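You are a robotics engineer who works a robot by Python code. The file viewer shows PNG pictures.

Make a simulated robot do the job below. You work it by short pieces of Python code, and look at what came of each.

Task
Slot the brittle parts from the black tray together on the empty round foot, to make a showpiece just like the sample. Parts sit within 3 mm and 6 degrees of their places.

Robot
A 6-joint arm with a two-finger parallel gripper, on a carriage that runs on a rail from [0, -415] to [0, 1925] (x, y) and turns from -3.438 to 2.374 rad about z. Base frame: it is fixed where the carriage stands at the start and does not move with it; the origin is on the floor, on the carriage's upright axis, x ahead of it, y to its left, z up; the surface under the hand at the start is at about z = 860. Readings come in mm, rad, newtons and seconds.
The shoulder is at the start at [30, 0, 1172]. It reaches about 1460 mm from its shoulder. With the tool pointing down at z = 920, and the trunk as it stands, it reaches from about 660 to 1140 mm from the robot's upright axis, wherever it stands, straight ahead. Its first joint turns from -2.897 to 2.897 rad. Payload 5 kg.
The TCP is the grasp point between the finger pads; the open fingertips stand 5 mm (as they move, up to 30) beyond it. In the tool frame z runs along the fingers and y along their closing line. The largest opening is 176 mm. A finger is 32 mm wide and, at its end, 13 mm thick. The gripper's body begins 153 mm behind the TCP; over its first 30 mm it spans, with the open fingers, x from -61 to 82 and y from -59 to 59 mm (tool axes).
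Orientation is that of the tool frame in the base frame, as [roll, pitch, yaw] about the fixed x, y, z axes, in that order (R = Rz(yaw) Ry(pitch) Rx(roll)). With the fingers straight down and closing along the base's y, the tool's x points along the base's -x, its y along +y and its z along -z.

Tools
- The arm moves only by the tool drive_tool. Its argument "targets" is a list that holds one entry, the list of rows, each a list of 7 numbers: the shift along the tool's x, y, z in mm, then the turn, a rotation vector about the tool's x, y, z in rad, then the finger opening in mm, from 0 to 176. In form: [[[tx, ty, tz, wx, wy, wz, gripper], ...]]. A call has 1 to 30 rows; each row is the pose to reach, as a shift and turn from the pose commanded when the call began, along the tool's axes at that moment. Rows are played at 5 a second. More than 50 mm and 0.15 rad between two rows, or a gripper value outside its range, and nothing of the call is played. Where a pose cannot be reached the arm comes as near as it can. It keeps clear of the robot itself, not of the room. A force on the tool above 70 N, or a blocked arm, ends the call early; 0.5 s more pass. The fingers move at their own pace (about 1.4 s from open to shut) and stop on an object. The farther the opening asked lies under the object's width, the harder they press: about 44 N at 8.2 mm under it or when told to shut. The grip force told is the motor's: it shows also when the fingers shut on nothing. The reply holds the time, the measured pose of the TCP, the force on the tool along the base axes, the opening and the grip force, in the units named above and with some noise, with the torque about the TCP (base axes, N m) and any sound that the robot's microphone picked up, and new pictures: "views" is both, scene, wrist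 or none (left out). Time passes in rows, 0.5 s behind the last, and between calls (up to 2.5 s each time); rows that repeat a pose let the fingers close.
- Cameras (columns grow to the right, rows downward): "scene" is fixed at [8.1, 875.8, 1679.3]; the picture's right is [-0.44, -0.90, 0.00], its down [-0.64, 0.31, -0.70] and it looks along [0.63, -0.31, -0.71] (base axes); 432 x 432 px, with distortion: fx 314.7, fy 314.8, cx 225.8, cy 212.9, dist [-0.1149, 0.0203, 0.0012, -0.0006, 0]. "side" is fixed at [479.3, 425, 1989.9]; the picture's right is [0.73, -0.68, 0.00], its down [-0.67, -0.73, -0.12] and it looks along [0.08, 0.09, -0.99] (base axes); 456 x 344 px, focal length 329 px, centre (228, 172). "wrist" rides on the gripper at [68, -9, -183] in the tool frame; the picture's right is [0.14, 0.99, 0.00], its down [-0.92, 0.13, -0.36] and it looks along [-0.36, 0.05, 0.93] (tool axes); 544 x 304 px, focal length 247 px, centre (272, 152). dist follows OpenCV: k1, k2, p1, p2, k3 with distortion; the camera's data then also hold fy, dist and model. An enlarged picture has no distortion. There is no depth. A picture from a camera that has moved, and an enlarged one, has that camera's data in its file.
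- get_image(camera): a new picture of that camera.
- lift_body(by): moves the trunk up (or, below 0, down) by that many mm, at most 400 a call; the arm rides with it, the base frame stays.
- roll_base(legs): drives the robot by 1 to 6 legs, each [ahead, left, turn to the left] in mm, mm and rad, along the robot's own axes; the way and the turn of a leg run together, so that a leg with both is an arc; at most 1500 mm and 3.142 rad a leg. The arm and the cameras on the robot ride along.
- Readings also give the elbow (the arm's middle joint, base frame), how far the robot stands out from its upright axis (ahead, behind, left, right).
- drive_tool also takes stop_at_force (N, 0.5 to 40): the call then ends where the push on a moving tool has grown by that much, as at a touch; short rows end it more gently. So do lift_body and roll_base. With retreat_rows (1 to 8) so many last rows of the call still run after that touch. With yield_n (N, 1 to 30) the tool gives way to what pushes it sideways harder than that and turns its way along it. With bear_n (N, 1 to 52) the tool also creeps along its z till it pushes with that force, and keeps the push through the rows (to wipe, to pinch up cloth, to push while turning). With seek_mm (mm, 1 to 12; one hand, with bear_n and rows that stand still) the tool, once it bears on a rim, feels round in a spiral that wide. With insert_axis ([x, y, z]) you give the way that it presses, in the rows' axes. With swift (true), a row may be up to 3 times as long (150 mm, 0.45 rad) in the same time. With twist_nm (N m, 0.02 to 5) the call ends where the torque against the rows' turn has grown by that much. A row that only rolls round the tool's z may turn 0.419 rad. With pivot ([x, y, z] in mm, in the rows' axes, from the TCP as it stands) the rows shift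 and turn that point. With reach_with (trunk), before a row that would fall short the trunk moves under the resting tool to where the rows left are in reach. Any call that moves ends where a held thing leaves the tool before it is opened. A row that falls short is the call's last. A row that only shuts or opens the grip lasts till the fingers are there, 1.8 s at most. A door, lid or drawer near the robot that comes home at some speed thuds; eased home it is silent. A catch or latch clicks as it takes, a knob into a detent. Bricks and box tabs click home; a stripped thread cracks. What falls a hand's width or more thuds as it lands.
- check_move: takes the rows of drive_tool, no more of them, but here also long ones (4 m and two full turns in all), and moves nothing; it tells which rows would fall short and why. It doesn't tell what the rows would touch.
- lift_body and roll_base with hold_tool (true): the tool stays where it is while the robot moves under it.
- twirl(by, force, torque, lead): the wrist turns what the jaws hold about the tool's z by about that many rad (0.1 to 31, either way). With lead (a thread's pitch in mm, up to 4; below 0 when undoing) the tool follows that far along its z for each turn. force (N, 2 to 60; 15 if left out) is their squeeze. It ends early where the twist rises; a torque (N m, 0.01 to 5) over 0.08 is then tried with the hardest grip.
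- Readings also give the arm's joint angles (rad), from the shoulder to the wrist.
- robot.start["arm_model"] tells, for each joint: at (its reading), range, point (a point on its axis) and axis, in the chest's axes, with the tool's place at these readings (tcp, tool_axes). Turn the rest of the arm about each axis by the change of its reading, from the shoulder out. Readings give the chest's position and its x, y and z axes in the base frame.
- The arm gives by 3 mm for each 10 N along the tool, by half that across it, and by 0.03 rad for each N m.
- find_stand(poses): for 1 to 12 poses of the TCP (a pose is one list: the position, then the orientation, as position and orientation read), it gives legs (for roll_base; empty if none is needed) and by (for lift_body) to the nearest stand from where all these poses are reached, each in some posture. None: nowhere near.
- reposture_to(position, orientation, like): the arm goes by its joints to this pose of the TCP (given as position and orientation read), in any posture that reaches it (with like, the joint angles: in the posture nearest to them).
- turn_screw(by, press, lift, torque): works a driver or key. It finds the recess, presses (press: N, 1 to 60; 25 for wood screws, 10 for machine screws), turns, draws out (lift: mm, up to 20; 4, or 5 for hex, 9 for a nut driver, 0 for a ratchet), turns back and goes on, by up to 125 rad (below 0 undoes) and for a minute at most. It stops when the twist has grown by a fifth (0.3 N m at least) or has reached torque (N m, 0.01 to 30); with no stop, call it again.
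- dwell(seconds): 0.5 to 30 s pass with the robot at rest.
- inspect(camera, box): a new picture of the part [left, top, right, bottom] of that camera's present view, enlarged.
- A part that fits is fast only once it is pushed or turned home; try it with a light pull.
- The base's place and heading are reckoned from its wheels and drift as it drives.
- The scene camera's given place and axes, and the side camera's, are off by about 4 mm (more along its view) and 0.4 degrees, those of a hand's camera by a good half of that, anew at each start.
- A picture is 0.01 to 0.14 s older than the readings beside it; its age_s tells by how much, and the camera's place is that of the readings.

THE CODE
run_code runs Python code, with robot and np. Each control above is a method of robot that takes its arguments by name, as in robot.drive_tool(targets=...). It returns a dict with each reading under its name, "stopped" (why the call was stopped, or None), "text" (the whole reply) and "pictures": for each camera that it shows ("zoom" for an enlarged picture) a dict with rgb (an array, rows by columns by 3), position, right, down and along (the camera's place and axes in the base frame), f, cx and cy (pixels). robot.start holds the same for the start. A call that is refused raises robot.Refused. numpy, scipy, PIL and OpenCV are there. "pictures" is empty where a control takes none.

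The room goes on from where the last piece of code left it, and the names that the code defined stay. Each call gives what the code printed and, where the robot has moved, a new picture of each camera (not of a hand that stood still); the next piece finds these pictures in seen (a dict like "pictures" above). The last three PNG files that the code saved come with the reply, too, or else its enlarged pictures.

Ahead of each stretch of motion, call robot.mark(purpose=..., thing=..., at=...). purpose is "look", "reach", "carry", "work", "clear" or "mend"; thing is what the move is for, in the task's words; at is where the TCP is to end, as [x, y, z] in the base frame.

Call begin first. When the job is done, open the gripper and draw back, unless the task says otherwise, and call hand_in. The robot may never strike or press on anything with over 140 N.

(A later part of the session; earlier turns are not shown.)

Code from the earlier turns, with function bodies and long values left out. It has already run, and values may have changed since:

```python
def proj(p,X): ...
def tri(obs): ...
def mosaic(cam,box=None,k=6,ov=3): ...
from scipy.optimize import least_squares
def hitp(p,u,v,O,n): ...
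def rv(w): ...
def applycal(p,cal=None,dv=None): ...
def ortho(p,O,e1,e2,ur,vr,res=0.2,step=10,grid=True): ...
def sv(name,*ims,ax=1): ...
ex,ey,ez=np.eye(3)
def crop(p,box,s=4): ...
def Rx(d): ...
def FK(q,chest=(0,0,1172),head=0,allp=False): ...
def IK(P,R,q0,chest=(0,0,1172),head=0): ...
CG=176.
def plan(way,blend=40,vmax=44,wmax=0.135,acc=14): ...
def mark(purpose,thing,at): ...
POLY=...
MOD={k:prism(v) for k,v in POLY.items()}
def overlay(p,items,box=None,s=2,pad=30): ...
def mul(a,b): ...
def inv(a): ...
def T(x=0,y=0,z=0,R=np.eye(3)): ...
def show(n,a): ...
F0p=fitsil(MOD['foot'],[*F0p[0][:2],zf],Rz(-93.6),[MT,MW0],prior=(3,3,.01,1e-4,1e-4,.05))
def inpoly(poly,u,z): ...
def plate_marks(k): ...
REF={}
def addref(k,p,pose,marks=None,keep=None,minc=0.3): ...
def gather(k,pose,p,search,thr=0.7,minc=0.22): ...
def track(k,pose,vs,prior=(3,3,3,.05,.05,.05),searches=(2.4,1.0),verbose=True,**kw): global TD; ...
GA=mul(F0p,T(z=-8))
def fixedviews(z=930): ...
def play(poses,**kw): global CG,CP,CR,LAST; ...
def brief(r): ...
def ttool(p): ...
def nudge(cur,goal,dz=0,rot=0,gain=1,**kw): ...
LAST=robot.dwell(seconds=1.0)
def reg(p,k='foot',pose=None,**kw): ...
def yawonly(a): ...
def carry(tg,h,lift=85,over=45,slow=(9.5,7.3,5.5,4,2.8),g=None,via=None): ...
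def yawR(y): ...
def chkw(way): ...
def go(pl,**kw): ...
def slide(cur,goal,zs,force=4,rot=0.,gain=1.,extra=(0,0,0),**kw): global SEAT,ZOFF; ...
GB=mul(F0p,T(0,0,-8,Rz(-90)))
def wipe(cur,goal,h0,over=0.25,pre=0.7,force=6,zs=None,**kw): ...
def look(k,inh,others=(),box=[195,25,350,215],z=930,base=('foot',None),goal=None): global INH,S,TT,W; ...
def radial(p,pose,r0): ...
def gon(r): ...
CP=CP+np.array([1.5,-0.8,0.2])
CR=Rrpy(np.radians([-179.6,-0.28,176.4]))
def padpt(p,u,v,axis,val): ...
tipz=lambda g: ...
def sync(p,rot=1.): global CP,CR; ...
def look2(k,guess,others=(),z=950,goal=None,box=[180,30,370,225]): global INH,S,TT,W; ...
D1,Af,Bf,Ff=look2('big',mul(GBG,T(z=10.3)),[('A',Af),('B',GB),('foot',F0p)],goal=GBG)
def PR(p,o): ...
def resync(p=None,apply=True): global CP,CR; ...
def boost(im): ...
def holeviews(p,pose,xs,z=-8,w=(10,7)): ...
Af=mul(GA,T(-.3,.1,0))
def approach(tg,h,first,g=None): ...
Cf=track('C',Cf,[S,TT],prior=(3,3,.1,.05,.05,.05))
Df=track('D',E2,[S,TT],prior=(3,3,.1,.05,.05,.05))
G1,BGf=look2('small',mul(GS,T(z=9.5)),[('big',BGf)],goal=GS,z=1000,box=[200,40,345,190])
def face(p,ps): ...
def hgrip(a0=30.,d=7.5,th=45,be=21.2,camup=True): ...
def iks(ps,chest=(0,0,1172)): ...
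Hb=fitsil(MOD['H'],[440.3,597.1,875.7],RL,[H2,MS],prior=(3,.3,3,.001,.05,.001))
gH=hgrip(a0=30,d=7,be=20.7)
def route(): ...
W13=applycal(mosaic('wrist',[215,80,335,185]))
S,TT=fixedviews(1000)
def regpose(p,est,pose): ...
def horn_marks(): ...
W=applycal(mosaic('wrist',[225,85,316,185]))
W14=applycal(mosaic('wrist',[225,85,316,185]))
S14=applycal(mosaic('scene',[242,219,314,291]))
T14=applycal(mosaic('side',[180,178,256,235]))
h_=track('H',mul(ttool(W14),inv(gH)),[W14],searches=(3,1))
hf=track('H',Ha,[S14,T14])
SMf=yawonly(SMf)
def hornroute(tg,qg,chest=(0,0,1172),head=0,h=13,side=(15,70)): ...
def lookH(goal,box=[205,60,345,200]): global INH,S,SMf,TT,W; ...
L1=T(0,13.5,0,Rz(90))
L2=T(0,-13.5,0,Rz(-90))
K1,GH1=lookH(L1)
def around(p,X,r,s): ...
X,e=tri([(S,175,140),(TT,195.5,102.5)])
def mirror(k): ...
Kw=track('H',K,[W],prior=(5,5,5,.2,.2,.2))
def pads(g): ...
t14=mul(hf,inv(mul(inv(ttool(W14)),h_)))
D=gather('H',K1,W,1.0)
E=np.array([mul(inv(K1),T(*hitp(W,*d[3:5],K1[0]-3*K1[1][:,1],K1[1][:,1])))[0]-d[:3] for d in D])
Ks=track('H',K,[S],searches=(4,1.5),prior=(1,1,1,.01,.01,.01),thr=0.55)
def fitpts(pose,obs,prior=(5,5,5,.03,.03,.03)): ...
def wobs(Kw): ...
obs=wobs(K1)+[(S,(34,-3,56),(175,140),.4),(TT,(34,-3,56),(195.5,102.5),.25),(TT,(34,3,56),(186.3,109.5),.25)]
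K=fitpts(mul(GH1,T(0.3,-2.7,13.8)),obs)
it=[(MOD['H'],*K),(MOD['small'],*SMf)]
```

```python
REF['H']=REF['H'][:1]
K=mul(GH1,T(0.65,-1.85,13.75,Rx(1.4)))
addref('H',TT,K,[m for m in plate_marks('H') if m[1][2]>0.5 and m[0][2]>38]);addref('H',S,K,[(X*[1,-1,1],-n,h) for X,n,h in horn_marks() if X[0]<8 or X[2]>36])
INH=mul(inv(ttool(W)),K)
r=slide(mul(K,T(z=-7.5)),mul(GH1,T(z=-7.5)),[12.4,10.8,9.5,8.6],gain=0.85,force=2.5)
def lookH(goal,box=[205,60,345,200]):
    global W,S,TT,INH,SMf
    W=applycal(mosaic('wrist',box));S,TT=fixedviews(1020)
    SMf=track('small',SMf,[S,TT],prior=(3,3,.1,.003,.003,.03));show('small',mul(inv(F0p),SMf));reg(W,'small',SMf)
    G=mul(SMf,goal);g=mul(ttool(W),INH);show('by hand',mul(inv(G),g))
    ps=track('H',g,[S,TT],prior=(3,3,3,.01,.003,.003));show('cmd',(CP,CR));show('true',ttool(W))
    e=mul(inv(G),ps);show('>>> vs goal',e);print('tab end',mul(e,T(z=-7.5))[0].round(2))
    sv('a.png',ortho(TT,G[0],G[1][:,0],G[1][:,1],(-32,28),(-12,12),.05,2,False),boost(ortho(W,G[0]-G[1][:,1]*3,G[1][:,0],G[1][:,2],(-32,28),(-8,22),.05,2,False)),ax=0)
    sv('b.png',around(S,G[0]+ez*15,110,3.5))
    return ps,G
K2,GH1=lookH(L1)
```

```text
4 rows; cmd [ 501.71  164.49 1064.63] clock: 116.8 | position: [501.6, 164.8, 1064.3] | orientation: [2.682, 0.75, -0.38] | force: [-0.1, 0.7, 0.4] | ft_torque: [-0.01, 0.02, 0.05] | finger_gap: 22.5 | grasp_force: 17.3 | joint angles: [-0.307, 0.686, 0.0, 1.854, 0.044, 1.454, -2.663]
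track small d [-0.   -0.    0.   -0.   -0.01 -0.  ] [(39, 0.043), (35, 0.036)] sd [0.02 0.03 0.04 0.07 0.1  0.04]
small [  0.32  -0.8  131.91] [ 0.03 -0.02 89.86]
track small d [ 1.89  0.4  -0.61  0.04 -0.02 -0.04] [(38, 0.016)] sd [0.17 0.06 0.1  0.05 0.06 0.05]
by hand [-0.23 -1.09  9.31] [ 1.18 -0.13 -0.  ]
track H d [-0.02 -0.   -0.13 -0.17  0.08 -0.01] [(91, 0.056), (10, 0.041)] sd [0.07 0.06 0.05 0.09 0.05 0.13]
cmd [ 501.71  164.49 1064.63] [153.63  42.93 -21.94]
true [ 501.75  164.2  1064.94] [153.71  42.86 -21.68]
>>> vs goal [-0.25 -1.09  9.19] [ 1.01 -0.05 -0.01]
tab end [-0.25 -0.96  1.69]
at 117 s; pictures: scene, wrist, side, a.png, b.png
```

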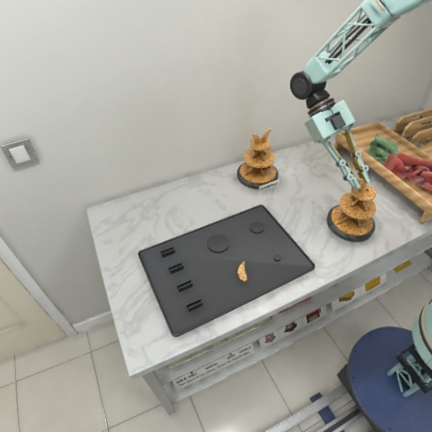

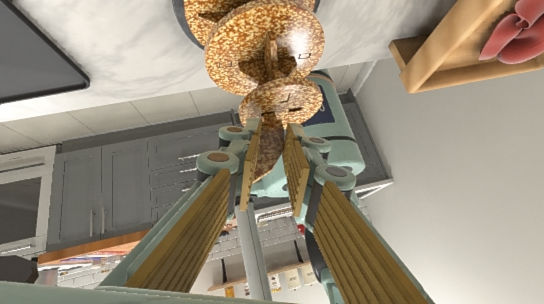

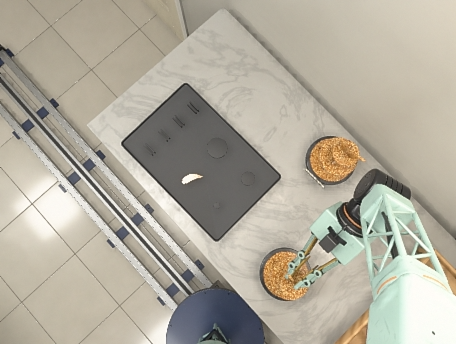

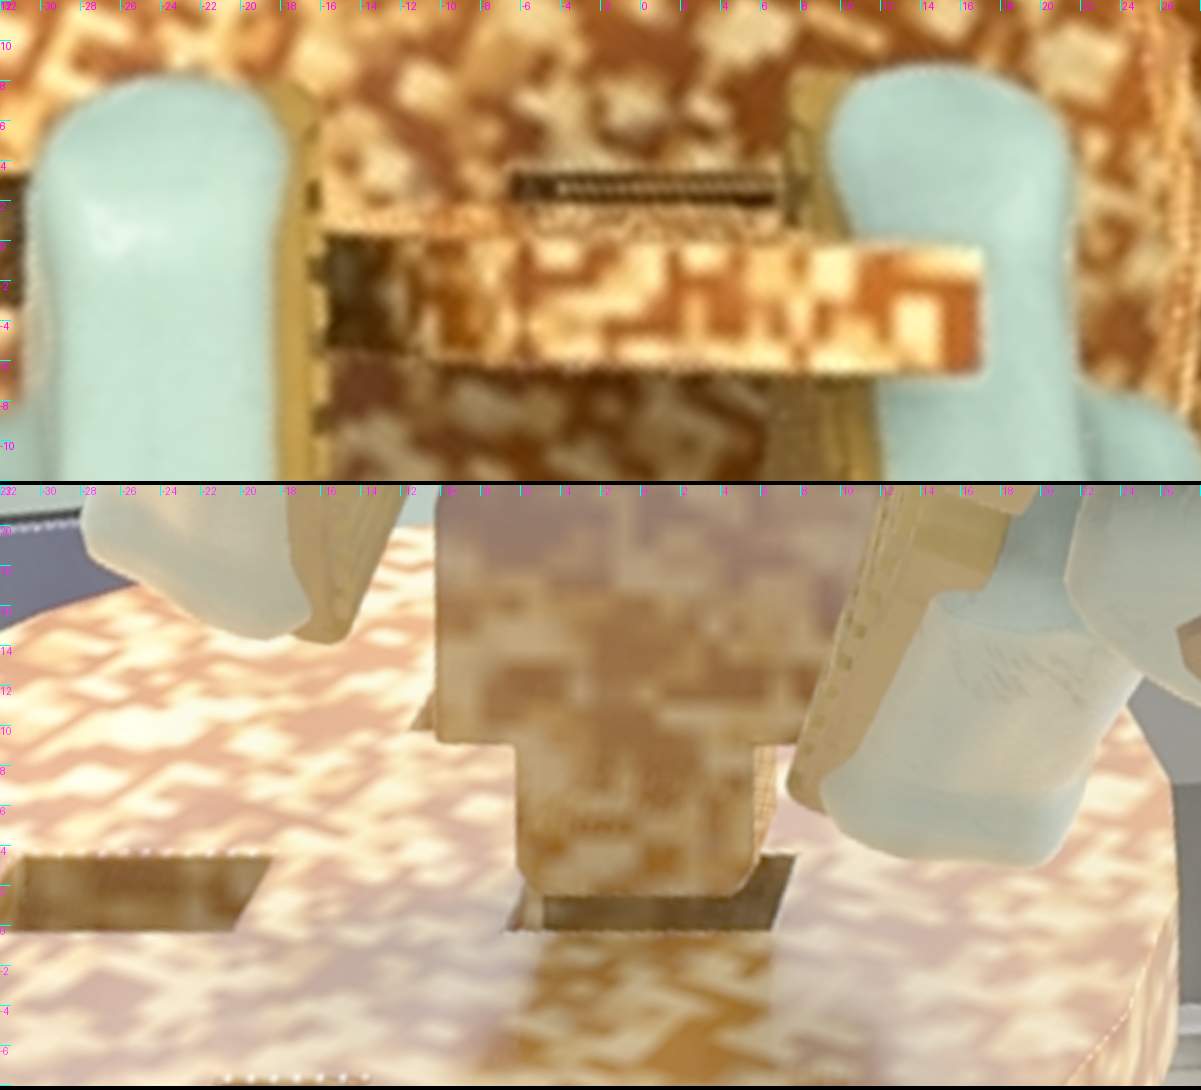

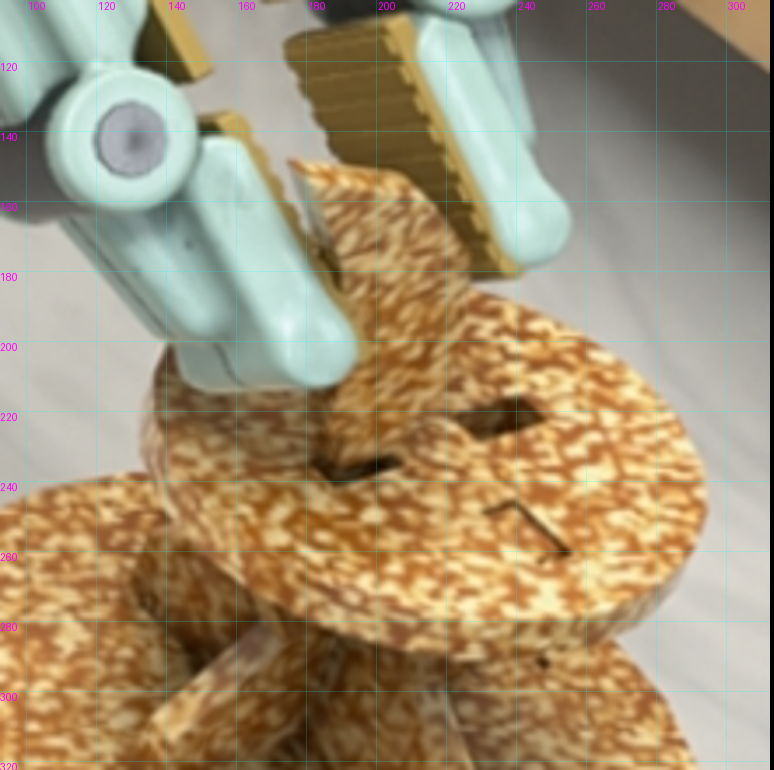

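```python
r=slide(mul(K2,T(0,-.1,-7.5)),mul(GH1,T(z=-7.5)),[8.7,8.2,7.9],gain=1.0,force=2.5)
K3,GH1=lookH(L1)
```

```text
3 rows; cmd [ 500.68  164.81 1063.34] clock: 117.6 | position: [501.3, 166.5, 1064.0] | orientation: [2.684, 0.746, -0.379] | force: [0.4, 0.0, -1.1] | ft_torque: [0.02, -0.03, -0.01] | finger_gap: 22.5 | grasp_force: 17.7 | joint angles: [-0.309, 0.688, 0.0, 1.855, 0.045, 1.452, -2.663]
track small d [-0.   -0.    0.   -0.   -0.01  0.  ] [(39, 0.048), (35, 0.041)] sd [0.02 0.03 0.04 0.07 0.1  0.05]
small [  0.32  -0.8  131.91] [ 0.02 -0.02 89.86]
track small d [ 1.28  1.01  0.23  0.04 -0.02 -0.09] [(37, 0.021)] sd [0.17 0.06 0.1  0.05 0.06 0.05]
by hand [0.53 0.19 8.14] [ 1.17 -0.11  0.01]
track H d [-0.09 -0.15 -0.   -0.18  0.07  0.04] [(93, 0.058), (10, 0.055)] sd [0.07 0.06 0.05 0.09 0.05 0.13]
cmd [ 500.68  164.81 1063.34] [153.63  42.93 -21.94]
true [ 500.5   165.06 1063.78] [153.69  42.84 -21.68]
>>> vs goal [0.43 0.04 8.14] [ 0.99 -0.04  0.06]
tab end [0.44 0.17 0.64]
at 118 s; pictures: scene, wrist, side, a.png, b.png
```

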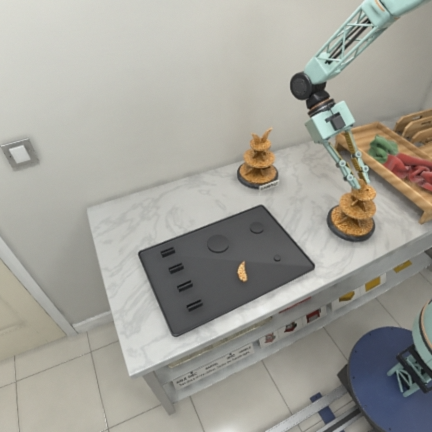

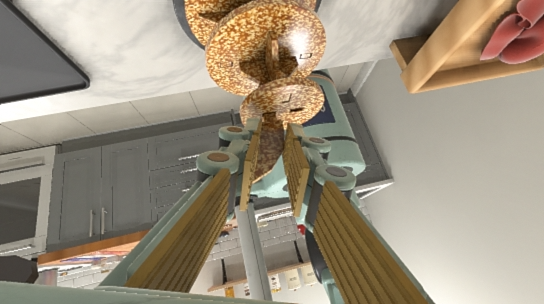

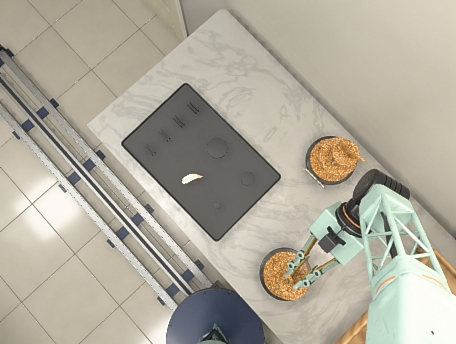

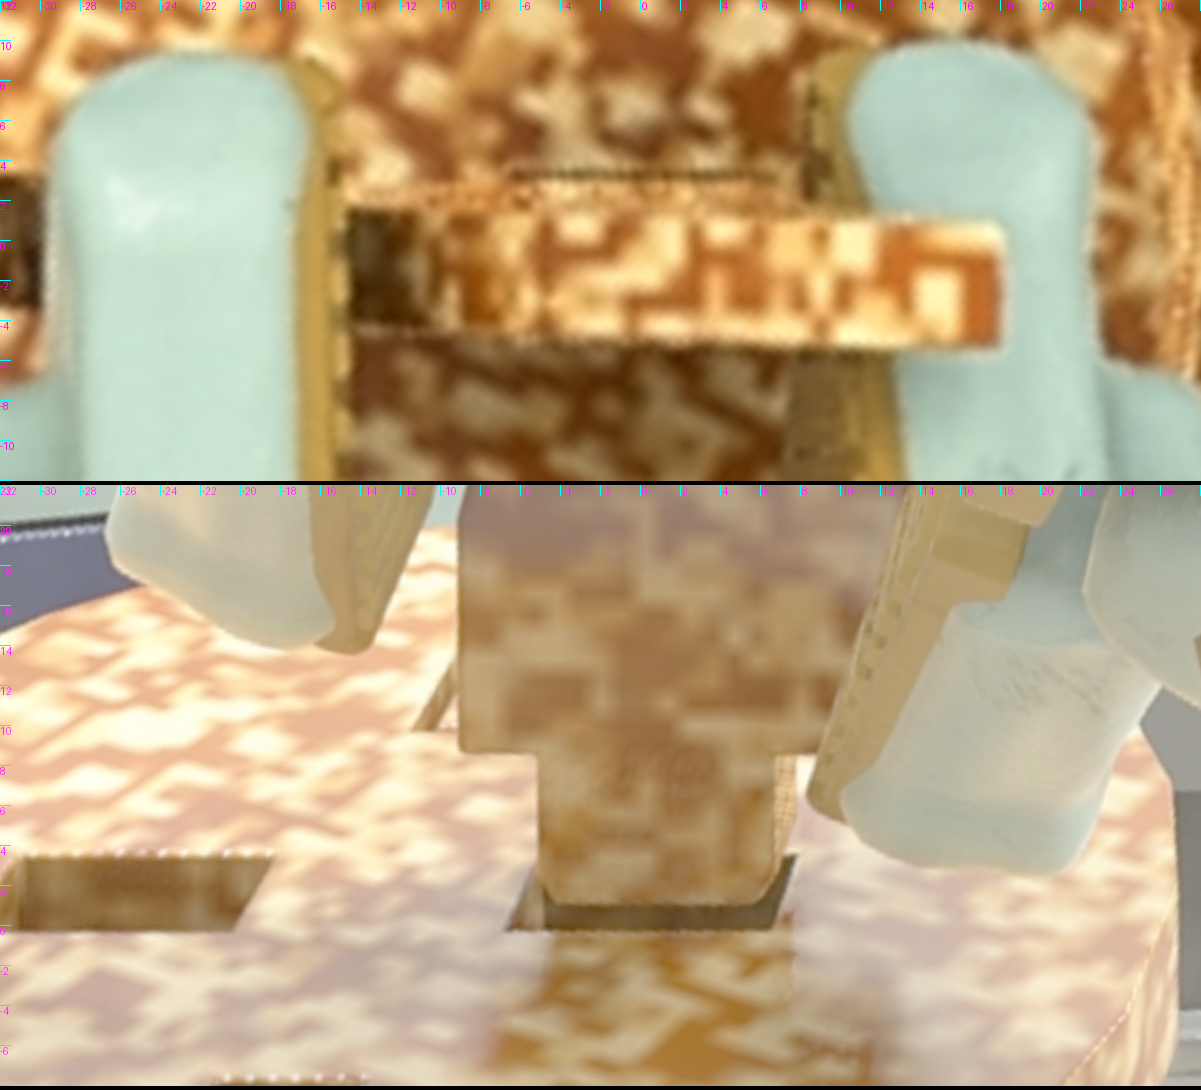

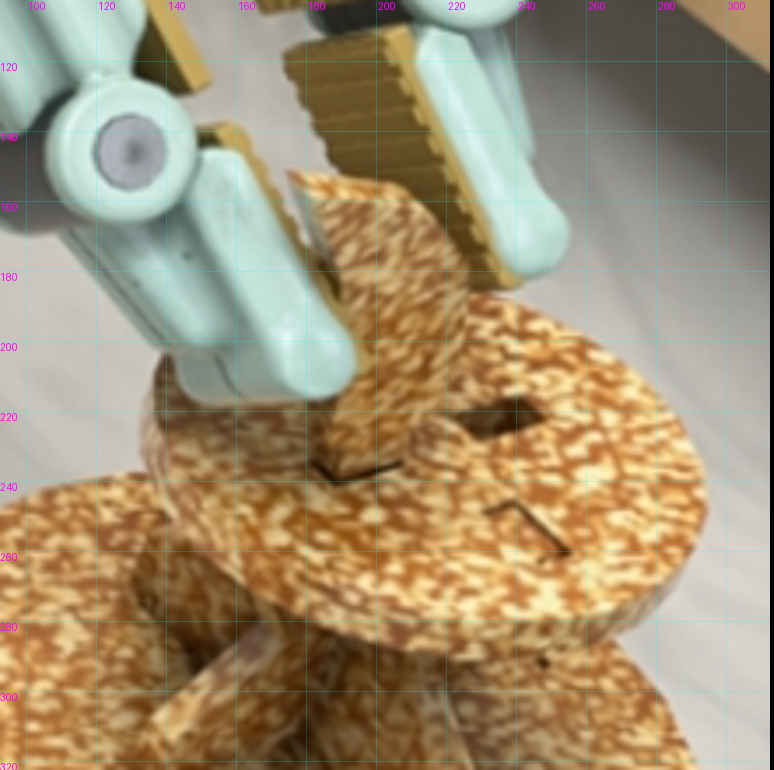

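```python
cur=mul(GH1,T(0.8,0,8.5))
r=slide(cur,GH1,[8.0,7.3,6.5,5.5,4.3,3.1,2,1.1,.5],gain=0.55,force=3)
K4,GH1=lookH(L1)
```

```text
9 rows; cmd [ 500.65  164.38 1055.34] clock: 119.6 | position: [500.5, 164.4, 1056.1] | orientation: [2.684, 0.746, -0.379] | force: [-0.3, -0.7, 0.1] | ft_torque: [0.02, -0.01, 0.04] | finger_gap: 22.5 | grasp_force: 18.0 | joint angles: [-0.307, 0.696, 0.0, 1.861, 0.044, 1.438, -2.663]
track small d [ 0.01  0.13 -0.    0.02  0.01 -0.03] [(33, 0.04), (35, 0.043)] sd [0.02 0.03 0.05 0.08 0.11 0.05]
small [  0.2   -0.79 131.91] [ 0.04 -0.01 89.84]
track small d [0. 0. 0. 0. 0. 0.] [0] sd [1.5  1.5  1.   0.11 0.11 0.17]
by hand [ 0.49 -1.58 -1.67] [ 1.15 -0.23  0.02]
track H d [-1.39  1.85  0.52 -0.08  0.    0.01] [0, (10, 0.044)] sd [0.77 0.37 2.61 0.43 0.16 0.16]
cmd [ 500.65  164.38 1055.34] [153.63  42.93 -21.94]
true [ 502.28  164.94 1054.  ] [153.87  42.87 -21.58]
>>> vs goal [-0.9   0.26 -1.11] [ 1.07 -0.22  0.03]
tab end [-0.87  0.4  -8.61]
at 120 s; pictures: scene, wrist, side, a.png, b.png
```

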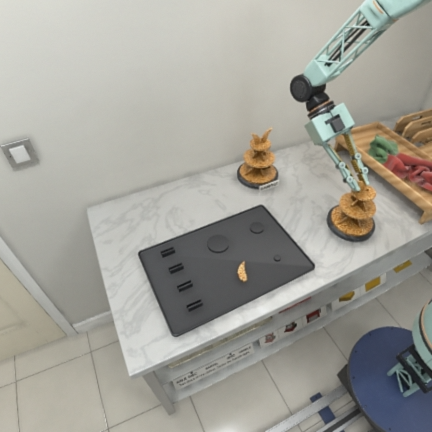

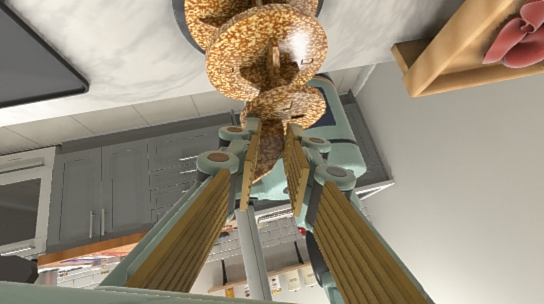

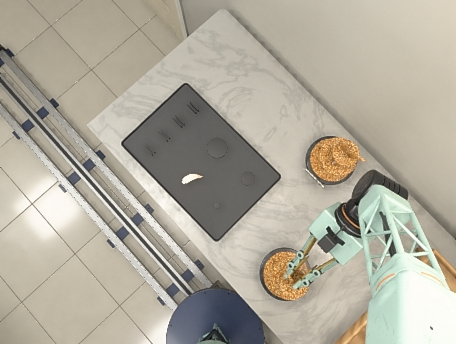

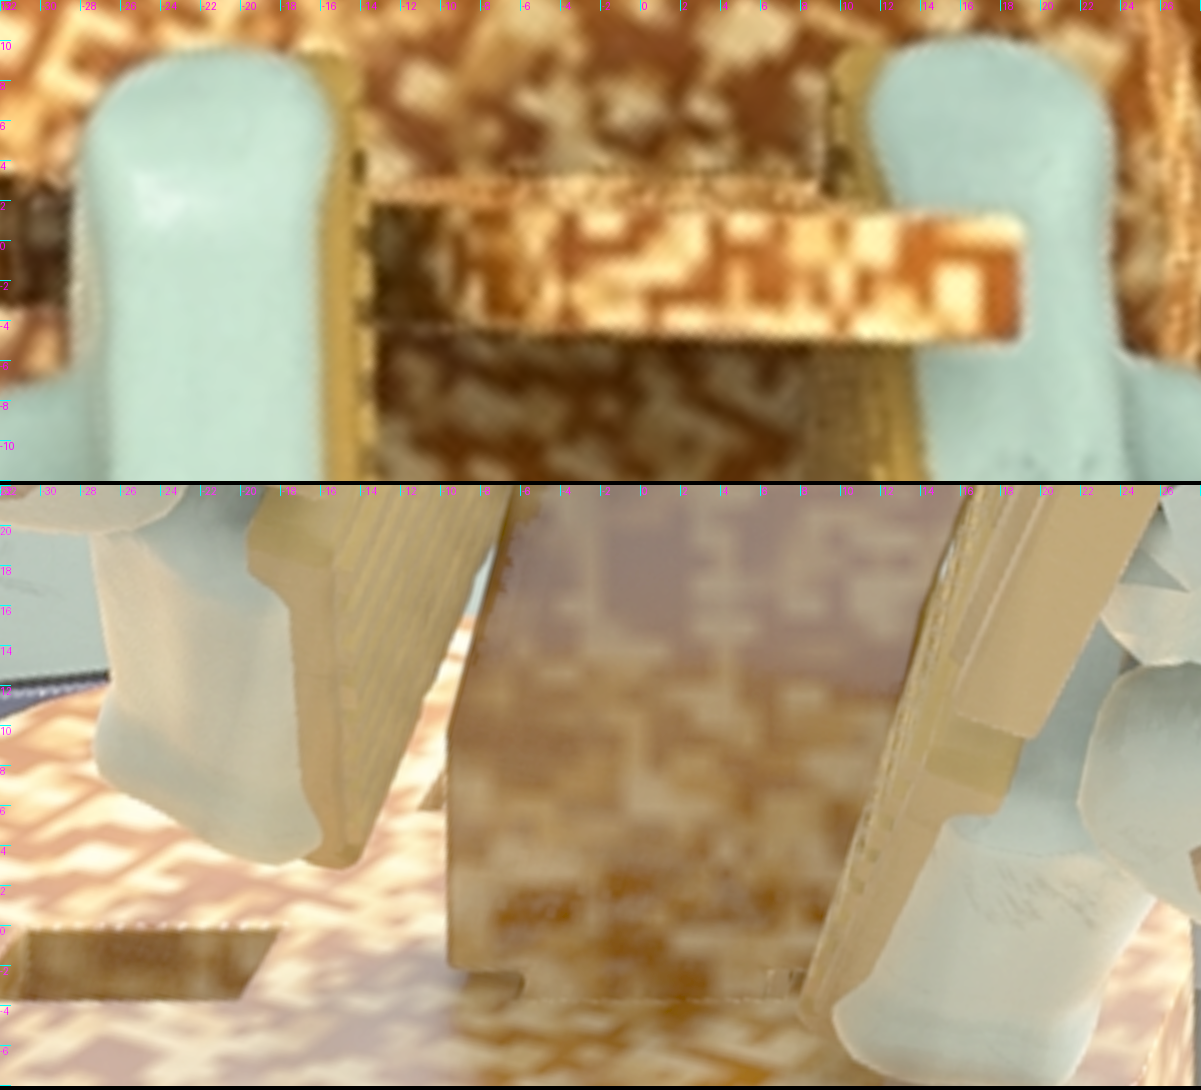

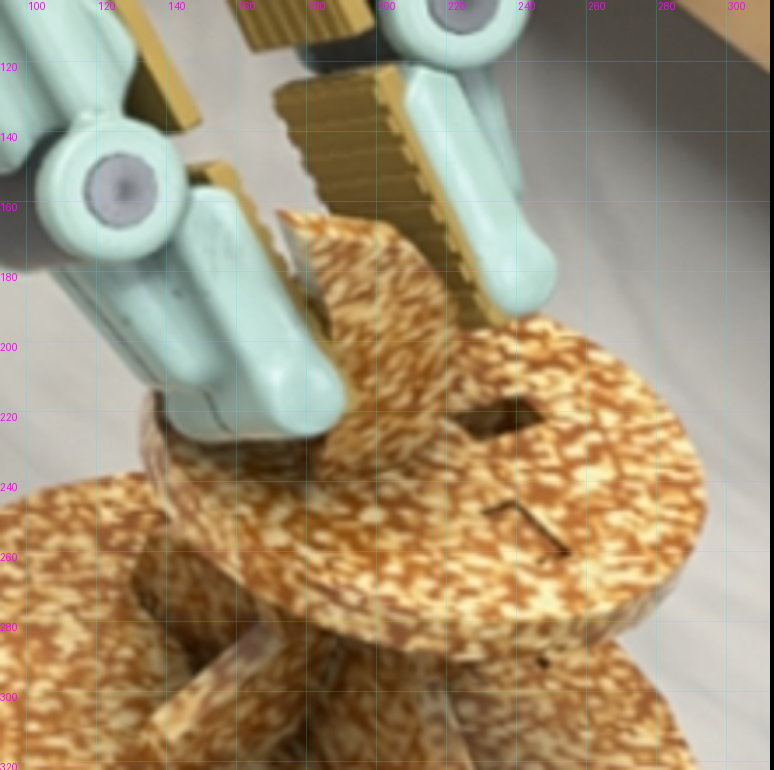

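```python
def reg(p,k='foot',pose=None,searches=(9,3,1.2),**kw):
    pose=F0p if pose is None else pose
    return regpose(p,track(k,pose,[p],prior=(2,2,2,.003,.003,.003),searches=searches,**kw),pose)
reg(W,'small',SMf);K4=track('H',mul(ttool(W),INH),[S,TT],prior=(3,3,3,.01,.003,.003));show('vs goal',mul(inv(GH1),K4));show('in hand vs plan',mul(gH,INH))
def corner(g,tip=27.3):
    X=mul(g,T(-16,0,tip))[0];b=np.radians(20.7);return round(X[0]*np.sin(b)+X[2]*np.cos(b),1),round(X[1],1)
print('real a0,d',corner(inv(INH)),'planned',corner(gH))
def clearance(g,gap,tip=28.5,th=14):
    pts=np.array([[x,s*(gap/2+y),z] for s in(1,-1) for x in np.linspace(-16.5,16.5,67) for y in(0,th/2,th) for z in np.linspace(tip-20,tip,41)])
    X=pts@g[1].T+g[0];w=-27-X[:,0];d2=np.array([-inpoly(POLY['H'],a,b) for a,b in zip(w,X[:,2])]);dy=np.maximum(abs(X[:,1])-3,0)
    return round(float(np.where(dy>0,np.hypot(np.maximum(d2,0),dy),d2).min()),1)
print('as now',[clearance(inv(INH),g) for g in(22.5,26,29)])
for th,a0,d in((45,32.5,7),(45,33.5,7),(52,31,7),(52,32,7),(52,33,7),(58,31,7),(58,30,7)):
    g=hgrip(a0=a0,d=d,th=th,be=22.3);print(th,a0,corner(g),[clearance(g,gp) for gp in(22.5,26,29)])
gH2=hgrip(a0=32,d=7,th=52,be=21.5)
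GH2=mul(SMf,L2)
for yb in(400,450,500,550):
    print(yb,iks(mul(Hb,gH2),(0,yb,1172)),iks(mul(GH2,gH2),(0,yb,1172)))
```

```text
track small d [ 1.66  0.85 -2.54  0.06  0.01  0.04] [(29, 0.031)] sd [0.22 0.09 0.13 0.07 0.08 0.06]
track H d [-0.18  0.08 -0.06 -0.24  0.13  0.01] [(88, 0.066), (10, 0.05)] sd [0.07 0.06 0.05 0.09 0.06 0.13]
vs goal [-0.54  0.16  0.8 ] [ 0.91 -0.04 -0.01]
in hand vs plan [-0.23 -2.13  0.74] [ 0.23  1.59 -0.3 ]
real a0,d (np.float64(28.5), np.float64(10.1)) planned (np.float64(29.2), np.float64(7.8))
as now [-1.8, -3.2, -4.5]
45 32.5 (np.float64(31.8), np.float64(7.8)) [1.6, 0.4, -0.1]
45 33.5 (np.float64(32.8), np.float64(7.8)) [2.1, 0.9, 0.4]
52 31 (np.float64(30.2), np.float64(7.7)) [2.2, 1.0, 0.5]
52 32 (np.float64(31.2), np.float64(7.7)) [2.8, 1.7, 1.2]
52 33 (np.float64(32.2), np.float64(7.7)) [3.3, 2.4, 1.9]
58 31 (np.float64(30.2), np.float64(7.6)) [3.3, 2.4, 1.9]
58 30 (np.float64(29.2), np.float64(7.6)) [2.7, 1.6, 1.1]
400 [[-0.14  0.9   0.    1.97 -2.73 -1.16 -3.  ]
 [-0.14  0.9   0.    1.97  0.41  1.16  0.14]] [[ 1.04  0.38  0.    2.56  1.51  0.74 -2.28]
 [ 1.04  0.38  0.    2.56 -1.63 -0.74  0.86]]
450 [[-0.07  0.89  0.    1.98 -2.79 -1.15 -3.03]
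 [-0.07  0.89  0.    1.98  0.35  1.15  0.12]] [[ 1.09  0.41  0.    2.47  1.4   0.76 -2.19]
 [ 1.09  0.41  0.    2.47 -1.74 -0.76  0.95]]
500 [[ 0.    0.89  0.    1.99 -2.85 -1.16 -3.05]
 [ 0.    0.89  0.    1.99  0.29  1.16  0.09]] [[ 1.14  0.45  0.    2.38  1.3   0.78 -2.12]
 [ 1.14  0.45  0.    2.38 -1.84 -0.78  1.03]]
550 [[ 0.08  0.89  0.    1.98 -2.91 -1.17 -3.07]
 [ 0.08  0.89  0.    1.98  0.23  1.17  0.08]] [[ 1.18  0.48  0.    2.28  1.21  0.81 -2.04]
 [ 1.18  0.48  0.    2.28 -1.93 -0.81  1.1 ]]
at 120 s; pictures: none, as the robot has not moved
```

```python
gH2=hgrip(a0=31,d=7,th=55,be=21.5);YB=510
sh=T(0,-YB,0);qa=IK(*mul(sh,mul(Hb,gH2)),[0,.89,0,1.99,.29,1.16,.09])[0];qb=IK(*mul(sh,mul(GH2,gH2)),[1.14,.45,0,2.38,1.3,.78,-2.12])[0];qn=np.array(LAST['joint angles']);print(qa.round(2),qb.round(2))
def orth(R): U,_,V=np.linalg.svd(R);return U@V
way=[FK(qn+(qa-qn)*t) for t in np.linspace(0,1,8)[1:]]+[(lambda p:(p[0]+ez*60,p[1]))(FK(qa+(qb-qa)*t)) for t in np.linspace(0,1,10)[1:]]+[FK(qb)]
print(chkw([(p,orth(R)) for p,R in way]))
r=play([(CP-ez*.4,CR,CG),(CP-ez*.8,CR,CG)],stop_at_force=3)
back=mul((CP,CR),T(z=-55))
mark('clear','first horn',back[0])
r=play([(CP,CR,30)])
r=go(plan([(*back,30)],vmax=25,acc=6))
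S,TT=fixedviews(1020);SMf=track('small',SMf,[S,TT],prior=(3,3,.1,.003,.003,.03));show('small',mul(inv(F0p),SMf))
GH1=mul(SMf,L1);Hf1=track('H',GH1,[S,TT]);show('horn 1',mul(inv(GH1),Hf1))
it=[(MOD['H'],*GH1)];sv('a.png',crop(S,(30,60,400,430),2.2),overlay(S,it,s=5),overlay(TT,it,s=5))
```

```text
[0.02 0.92 0.   1.96 0.28 1.21 0.09] [ 1.13  0.44  0.    2.33  1.2   0.77 -2.  ]
every row is in reach
2 rows; cmd [ 500.65  164.38 1054.54] clock: 120.2 | position: [500.7, 164.5, 1055.7] | orientation: [2.685, 0.749, -0.379] | force: [0.8, 0.4, 1.6] | ft_torque: [0.04, 0.03, -0.02] | finger_gap: 22.5 | grasp_force: 17.6 | joint angles: [-0.307, 0.696, 0.0, 1.859, 0.044, 1.438, -2.665]
1 rows; cmd [ 500.65  164.38 1054.54] clock: 121.0 | position: [500.3, 164.4, 1055.7] | orientation: [2.687, 0.749, -0.377] | force: [0.9, 1.0, 1.9] | mean force: [0.19, 0.43, 2.49] | ft_torque: [0.02, 0.02, 0.0] | finger_gap: 29.8 | grasp_force: 0.0 | joint angles: [-0.305, 0.698, 0.0, 1.859, 0.045, 1.438, -2.667]
6 rows; cmd [ 540.91  174.5  1090.62] clock: 122.5 | position: [540.7, 173.7, 1091.8] | orientation: [2.686, 0.747, -0.377] | force: [-0.8, 0.2, 0.5] | ft_torque: [-0.01, -0.01, 0.01] | finger_gap: 29.8 | grasp_force: 0.1 | joint angles: [-0.304, 0.698, 0.0, 1.742, 0.042, 1.552, -2.662]
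track small d [ 2.28  2.37  0.08 -0.06  0.04  0.14] [(44, 0.053), (49, 0.038)] sd [0.02 0.02 0.04 0.07 0.09 0.04]
small [ -2.17   1.49 131.99] [-0.02  0.03 89.97]
track H d [-0.67 -0.05 -0.22  0.23 -0.16 -0.45] [(82, 0.079), (10, 0.038)] sd [0.08 0.07 0.06 0.13 0.06 0.21]
horn 1 [-0.67 -0.05 -0.22] [ 0.23 -0.16 -0.45]
at 123 s; pictures: scene, wrist, side, a.png
```

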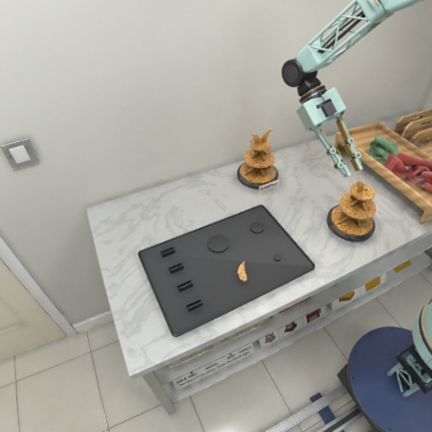

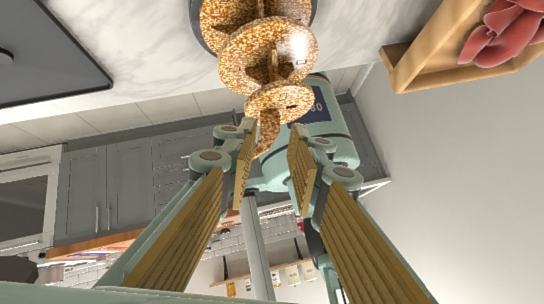

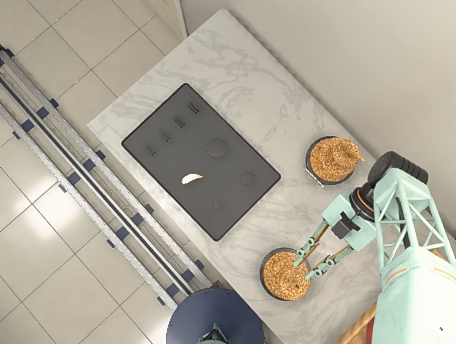

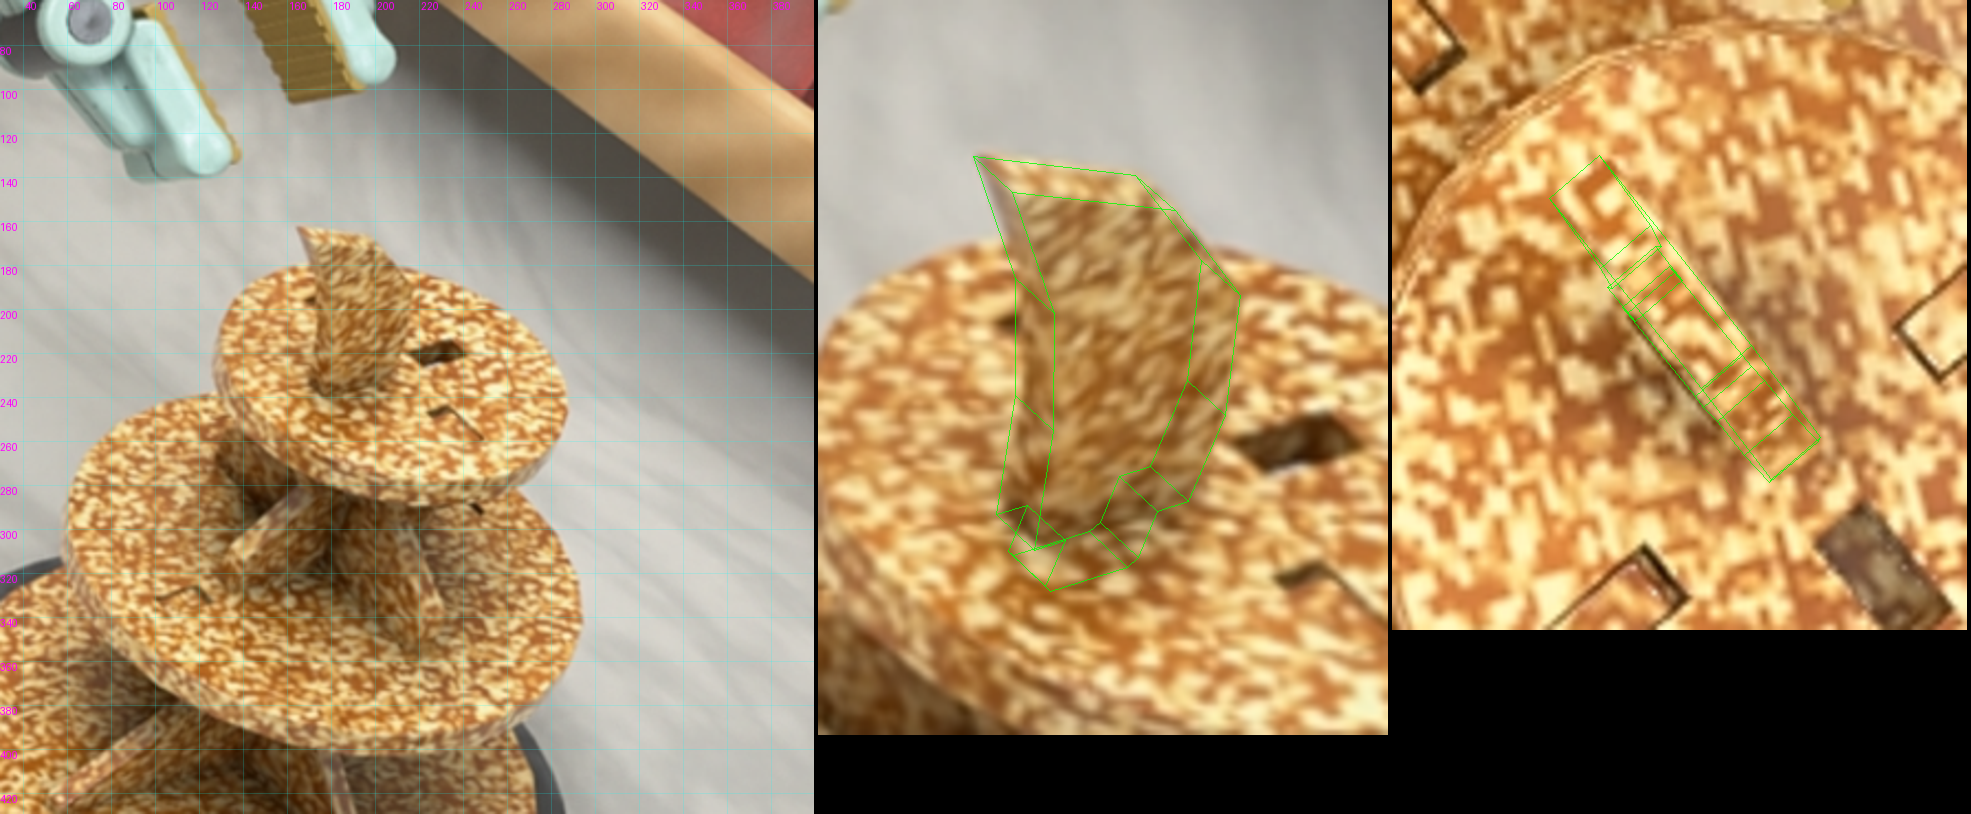

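```python
def survey():
    global S,TT,SMf,BGf,Cf,Df,Ff,Af,Bf
    S=applycal(mosaic('scene',[318,160,398,245]));TT=applycal(mosaic('side',[250,240,326,305]))
    pr=(3,3,.15,.01,.01,.03)
    Ff=track('foot',F0p,[S,TT]);show('foot',mul(inv(F0p),Ff))
    out={}
    for k,g in(('A',GA),('B',GB),('big',BGf),('C',Cf),('D',Df),('small',SMf)):
        out[k]=track(k,yawonly(g),[S,TT],prior=pr,searches=(4,1));show('  '+k,mul(inv(F0p),out[k]))
    Af,Bf,BGf,Cf,Df,SMf=out.values()
survey()
def discclear(g,gap,tip=28.5,th=14):
    pts=np.array([[x,s*(gap/2+y),z] for s in(1,-1) for x in np.linspace(-16.5,16.5,34) for y in(0,th/2,th) for z in np.linspace(tip-20,tip,11)])
    X=pts@g[1].T+g[0];dr=np.maximum(np.hypot(X[:,0]+13.5,X[:,1])-40,0);return round(float(np.where(dr>0,np.hypot(dr,np.maximum(X[:,2],0)),X[:,2]).min()),1)
print('first horn',[discclear(inv(INH),g) for g in(22.5,26,30)],'second',[discclear(gH2,g) for g in(22.5,26,30)])
sv('a.png',crop(S,(0,0,*S['rgb'].shape[1::-1]),1.6),crop(TT,(0,0,*TT['rgb'].shape[1::-1]),2))
```

```text
track foot d [ 0.05 -0.05 -0.22 -0.02 -0.   -0.01] [(65, 0.027), (19, 0.058)] sd [0.04 0.03 0.05 0.05 0.05 0.03]
foot [ 0.05 -0.05 -0.22] [-0.02 -0.   -0.01]
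track A d [-0.32 -0.23 -0.03 -0.   -0.24 -0.35] [(37, 0.141), (12, 0.134)] sd [0.08 0.1  0.07 0.06 0.06 0.08]
  A [-0.32 -0.23 -8.03] [-0.01 -0.24 -0.35]
track B d [ 0.83 -0.24  0.07  0.38 -1.   -0.98] [(29, 0.171), (5, 0.195)] sd [0.15 0.13 0.11 0.12 0.15 0.16]
  B [-0.24 -0.83 -7.93] [  0.39  -1.   -90.98]
track big d [-0.33  0.12 -0.23  0.04  0.03  0.09] [(61, 0.044), (32, 0.064)] sd [0.03 0.02 0.04 0.06 0.06 0.03]
  big [-0.16  0.24 69.81] [  0.05   0.03 179.97]
track C d [-0.47 -0.02 -0.04  1.61 -0.01  0.16] [(42, 0.156), (18, 0.127)] sd [0.08 0.09 0.07 0.08 0.07 0.08]
  C [-0.31  0.93 69.81] [  1.61  -0.02 -89.84]
track D d [ 0.02  1.42  0.   -0.05 -0.05 -0.16] [0, (10, 0.061)] sd [0.49 0.6  0.15 0.56 0.56 1.16]
  D [-1.02  1.19 70.1 ] [-0.05 -0.05  0.09]
track small d [-0.03 -0.05 -0.09 -0.06  0.01  0.01] [(44, 0.09), (49, 0.067)] sd [0.02 0.03 0.04 0.07 0.11 0.04]
  small [ -2.12   1.46 131.9 ] [-0.06  0.02 89.98]
first horn [-2.7, -3.3, -1.6] second [2.4, 3.1, 3.1]
at 123 s; pictures: a.png
```

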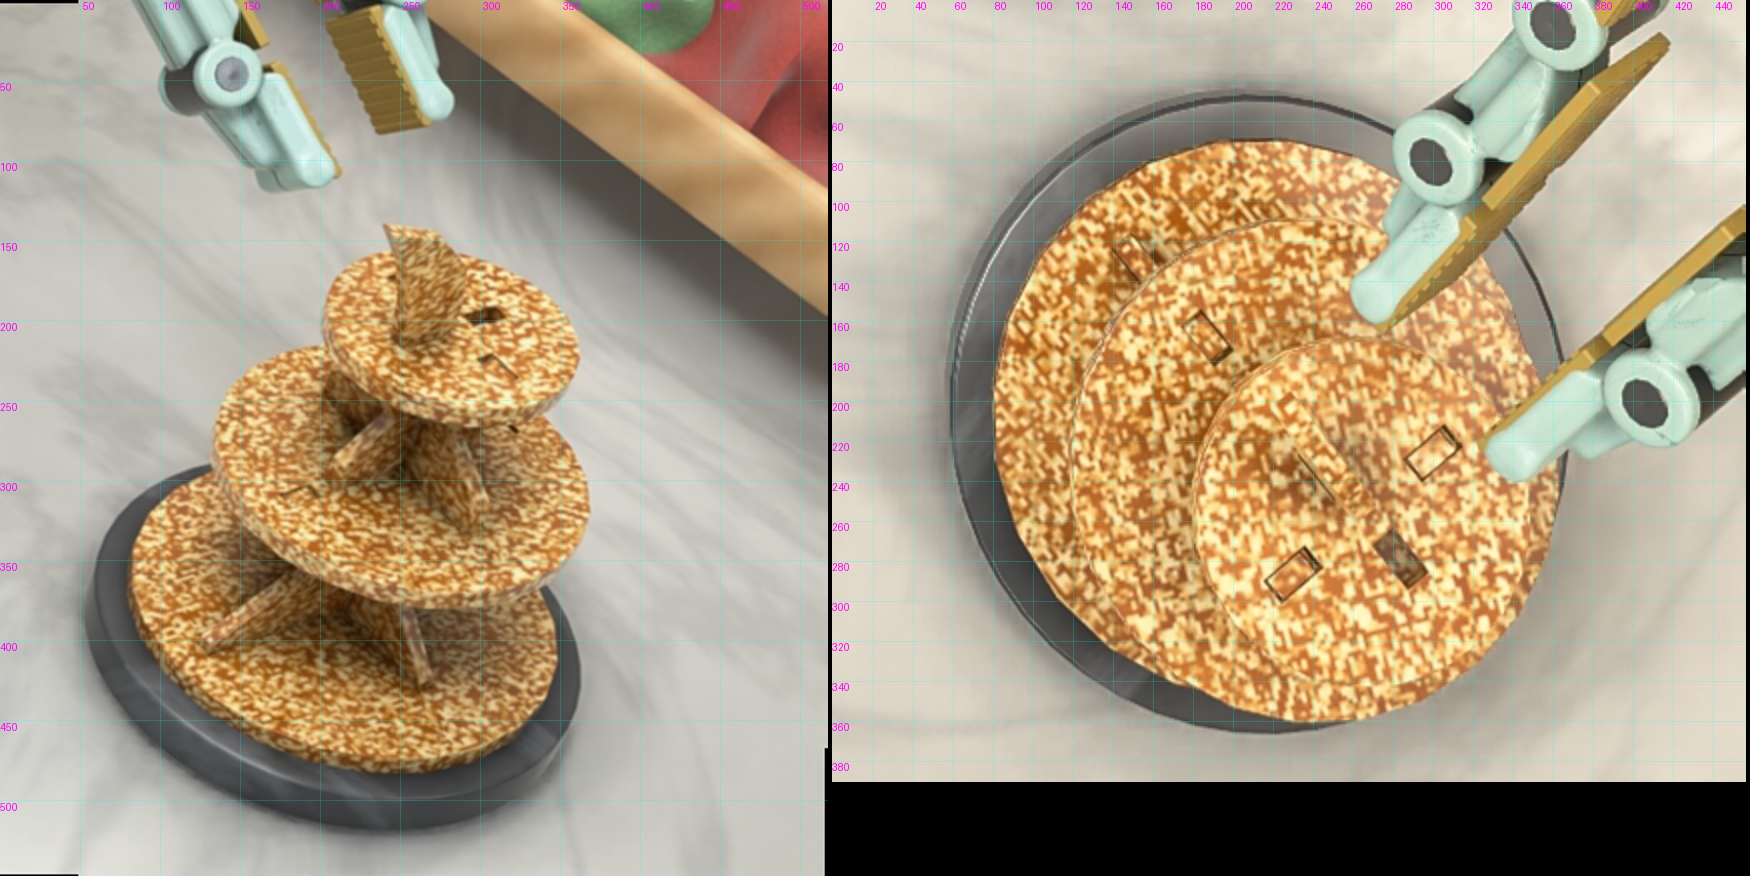

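```python
gB2=mul(Hb,gH2);show('grip',gB2)
mark('reach','second horn on the black tray',gB2[0])
before=LAST
r=robot.roll_base(legs=[[0,YB,0]]);LAST=r;print(r['text'],r['stopped'])
CP=CP+np.array(r['position'])-np.array(before['position'])*1;print(CP)
```

```text
grip [482.36 586.13 896.48] [-179.98  -55.05  160.18]
clock: 125.7
position: [541.5, 678.3, 1091.0]
orientation: [2.683, 0.748, -0.385]
force: [0.0, -0.2, -0.6]
ft_torque: [0.02, 0.02, -0.01]
finger_gap: 29.8
grasp_force: 0.1
joint angles: [-0.304, 0.7, 0.0, 1.74, 0.04, 1.553, -2.662]
elbow: [464.1, 641.2, 1639.6]
trunk travel left (down, up): [-139.0, 211.0]
robot x, y, heading: [3.4, 507.5, -0.009]
stands out: [851.0, 247.0, 1648.0, 1154.0]
chest position: [0.2, 507.2, 1172.5]
chest axes: [[1.0, -0.0069, 0.0002], [0.0069, 1.0, 0.0001], [-0.0002, -0.0001, 1.0]] None
[ 541.71300844  679.09635437 1089.81945183]
at 126 s; pictures: scene, wrist, side
```

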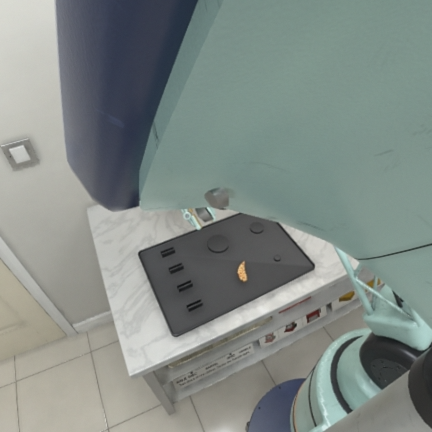

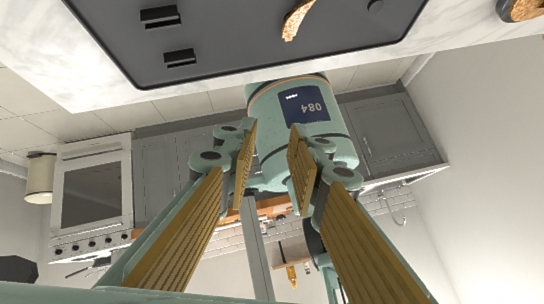

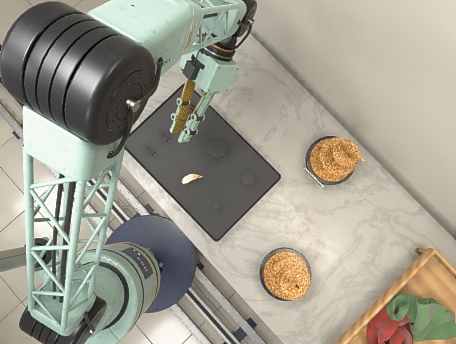

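```python
W15=applycal(mosaic('wrist',[100,0,544,95],k=6))
def regmulti(p,items,searches=(9,3,1.2),prior=(4,4,1.,.003,.003,.015),thr=0.65):
    c=ttool(p)[0]
    for se in searches:
        D=[(lambda d:np.c_[d[:,:3]@ps[1].T+ps[0],d[:,3:5]])(gather(k,ps,p,se,thr=thr)) for k,ps in items];print([len(d) for d in D]);D=np.concatenate(D)
        def f(x):
            X=(D[:,:3]-c)@rv(x[3:]).T+c+x[:3];e=(proj(p,X)-D[:,3:])*((X-p['position'])@p['along'])[:,None]/p['f']/.2;return np.r_[e.ravel(),x/prior]
        s=least_squares(f,np.zeros(6),loss='soft_l1',x_scale=[1,1,1,.01,.01,.01]);x=s.x;print((x*[1,1,1,57.3,57.3,57.3]).round(2),np.median(abs(s.fun))*.2)
        regpose(p,(c+x[:3],rv(x[3:])),(c,np.eye(3)))
show('read',ttool(W15));regmulti(W15,[('H',Hb),('foot',F0p)]);show('true',ttool(W15));show('cmd',(CP,CR))
sv('a.png',overlay(W15,[(MOD['H'],*Hb)],s=1.5,pad=100),crop(W15,(2250,0,2660,250),2))
```

```text
read [ 544.56  677.12 1089.61] [153.8   42.81 -22.  ]
[58, 19]
[ 0.74 -0.36 -2.45  0.02 -0.1  -0.  ] 0.053149584119989546
[64, 19]
[-0.12  0.09 -0.53 -0.04  0.07  0.04] 0.04924444014334712
[90, 19]
[ 0.43 -0.04 -0.01  0.02  0.09 -0.01] 0.04273114316018515
true [ 543.51  677.43 1092.6 ] [153.83  42.75 -22.01]
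cmd [ 541.71  679.1  1089.82] [153.63  42.93 -21.94]
at 126 s; pictures: a.png
```

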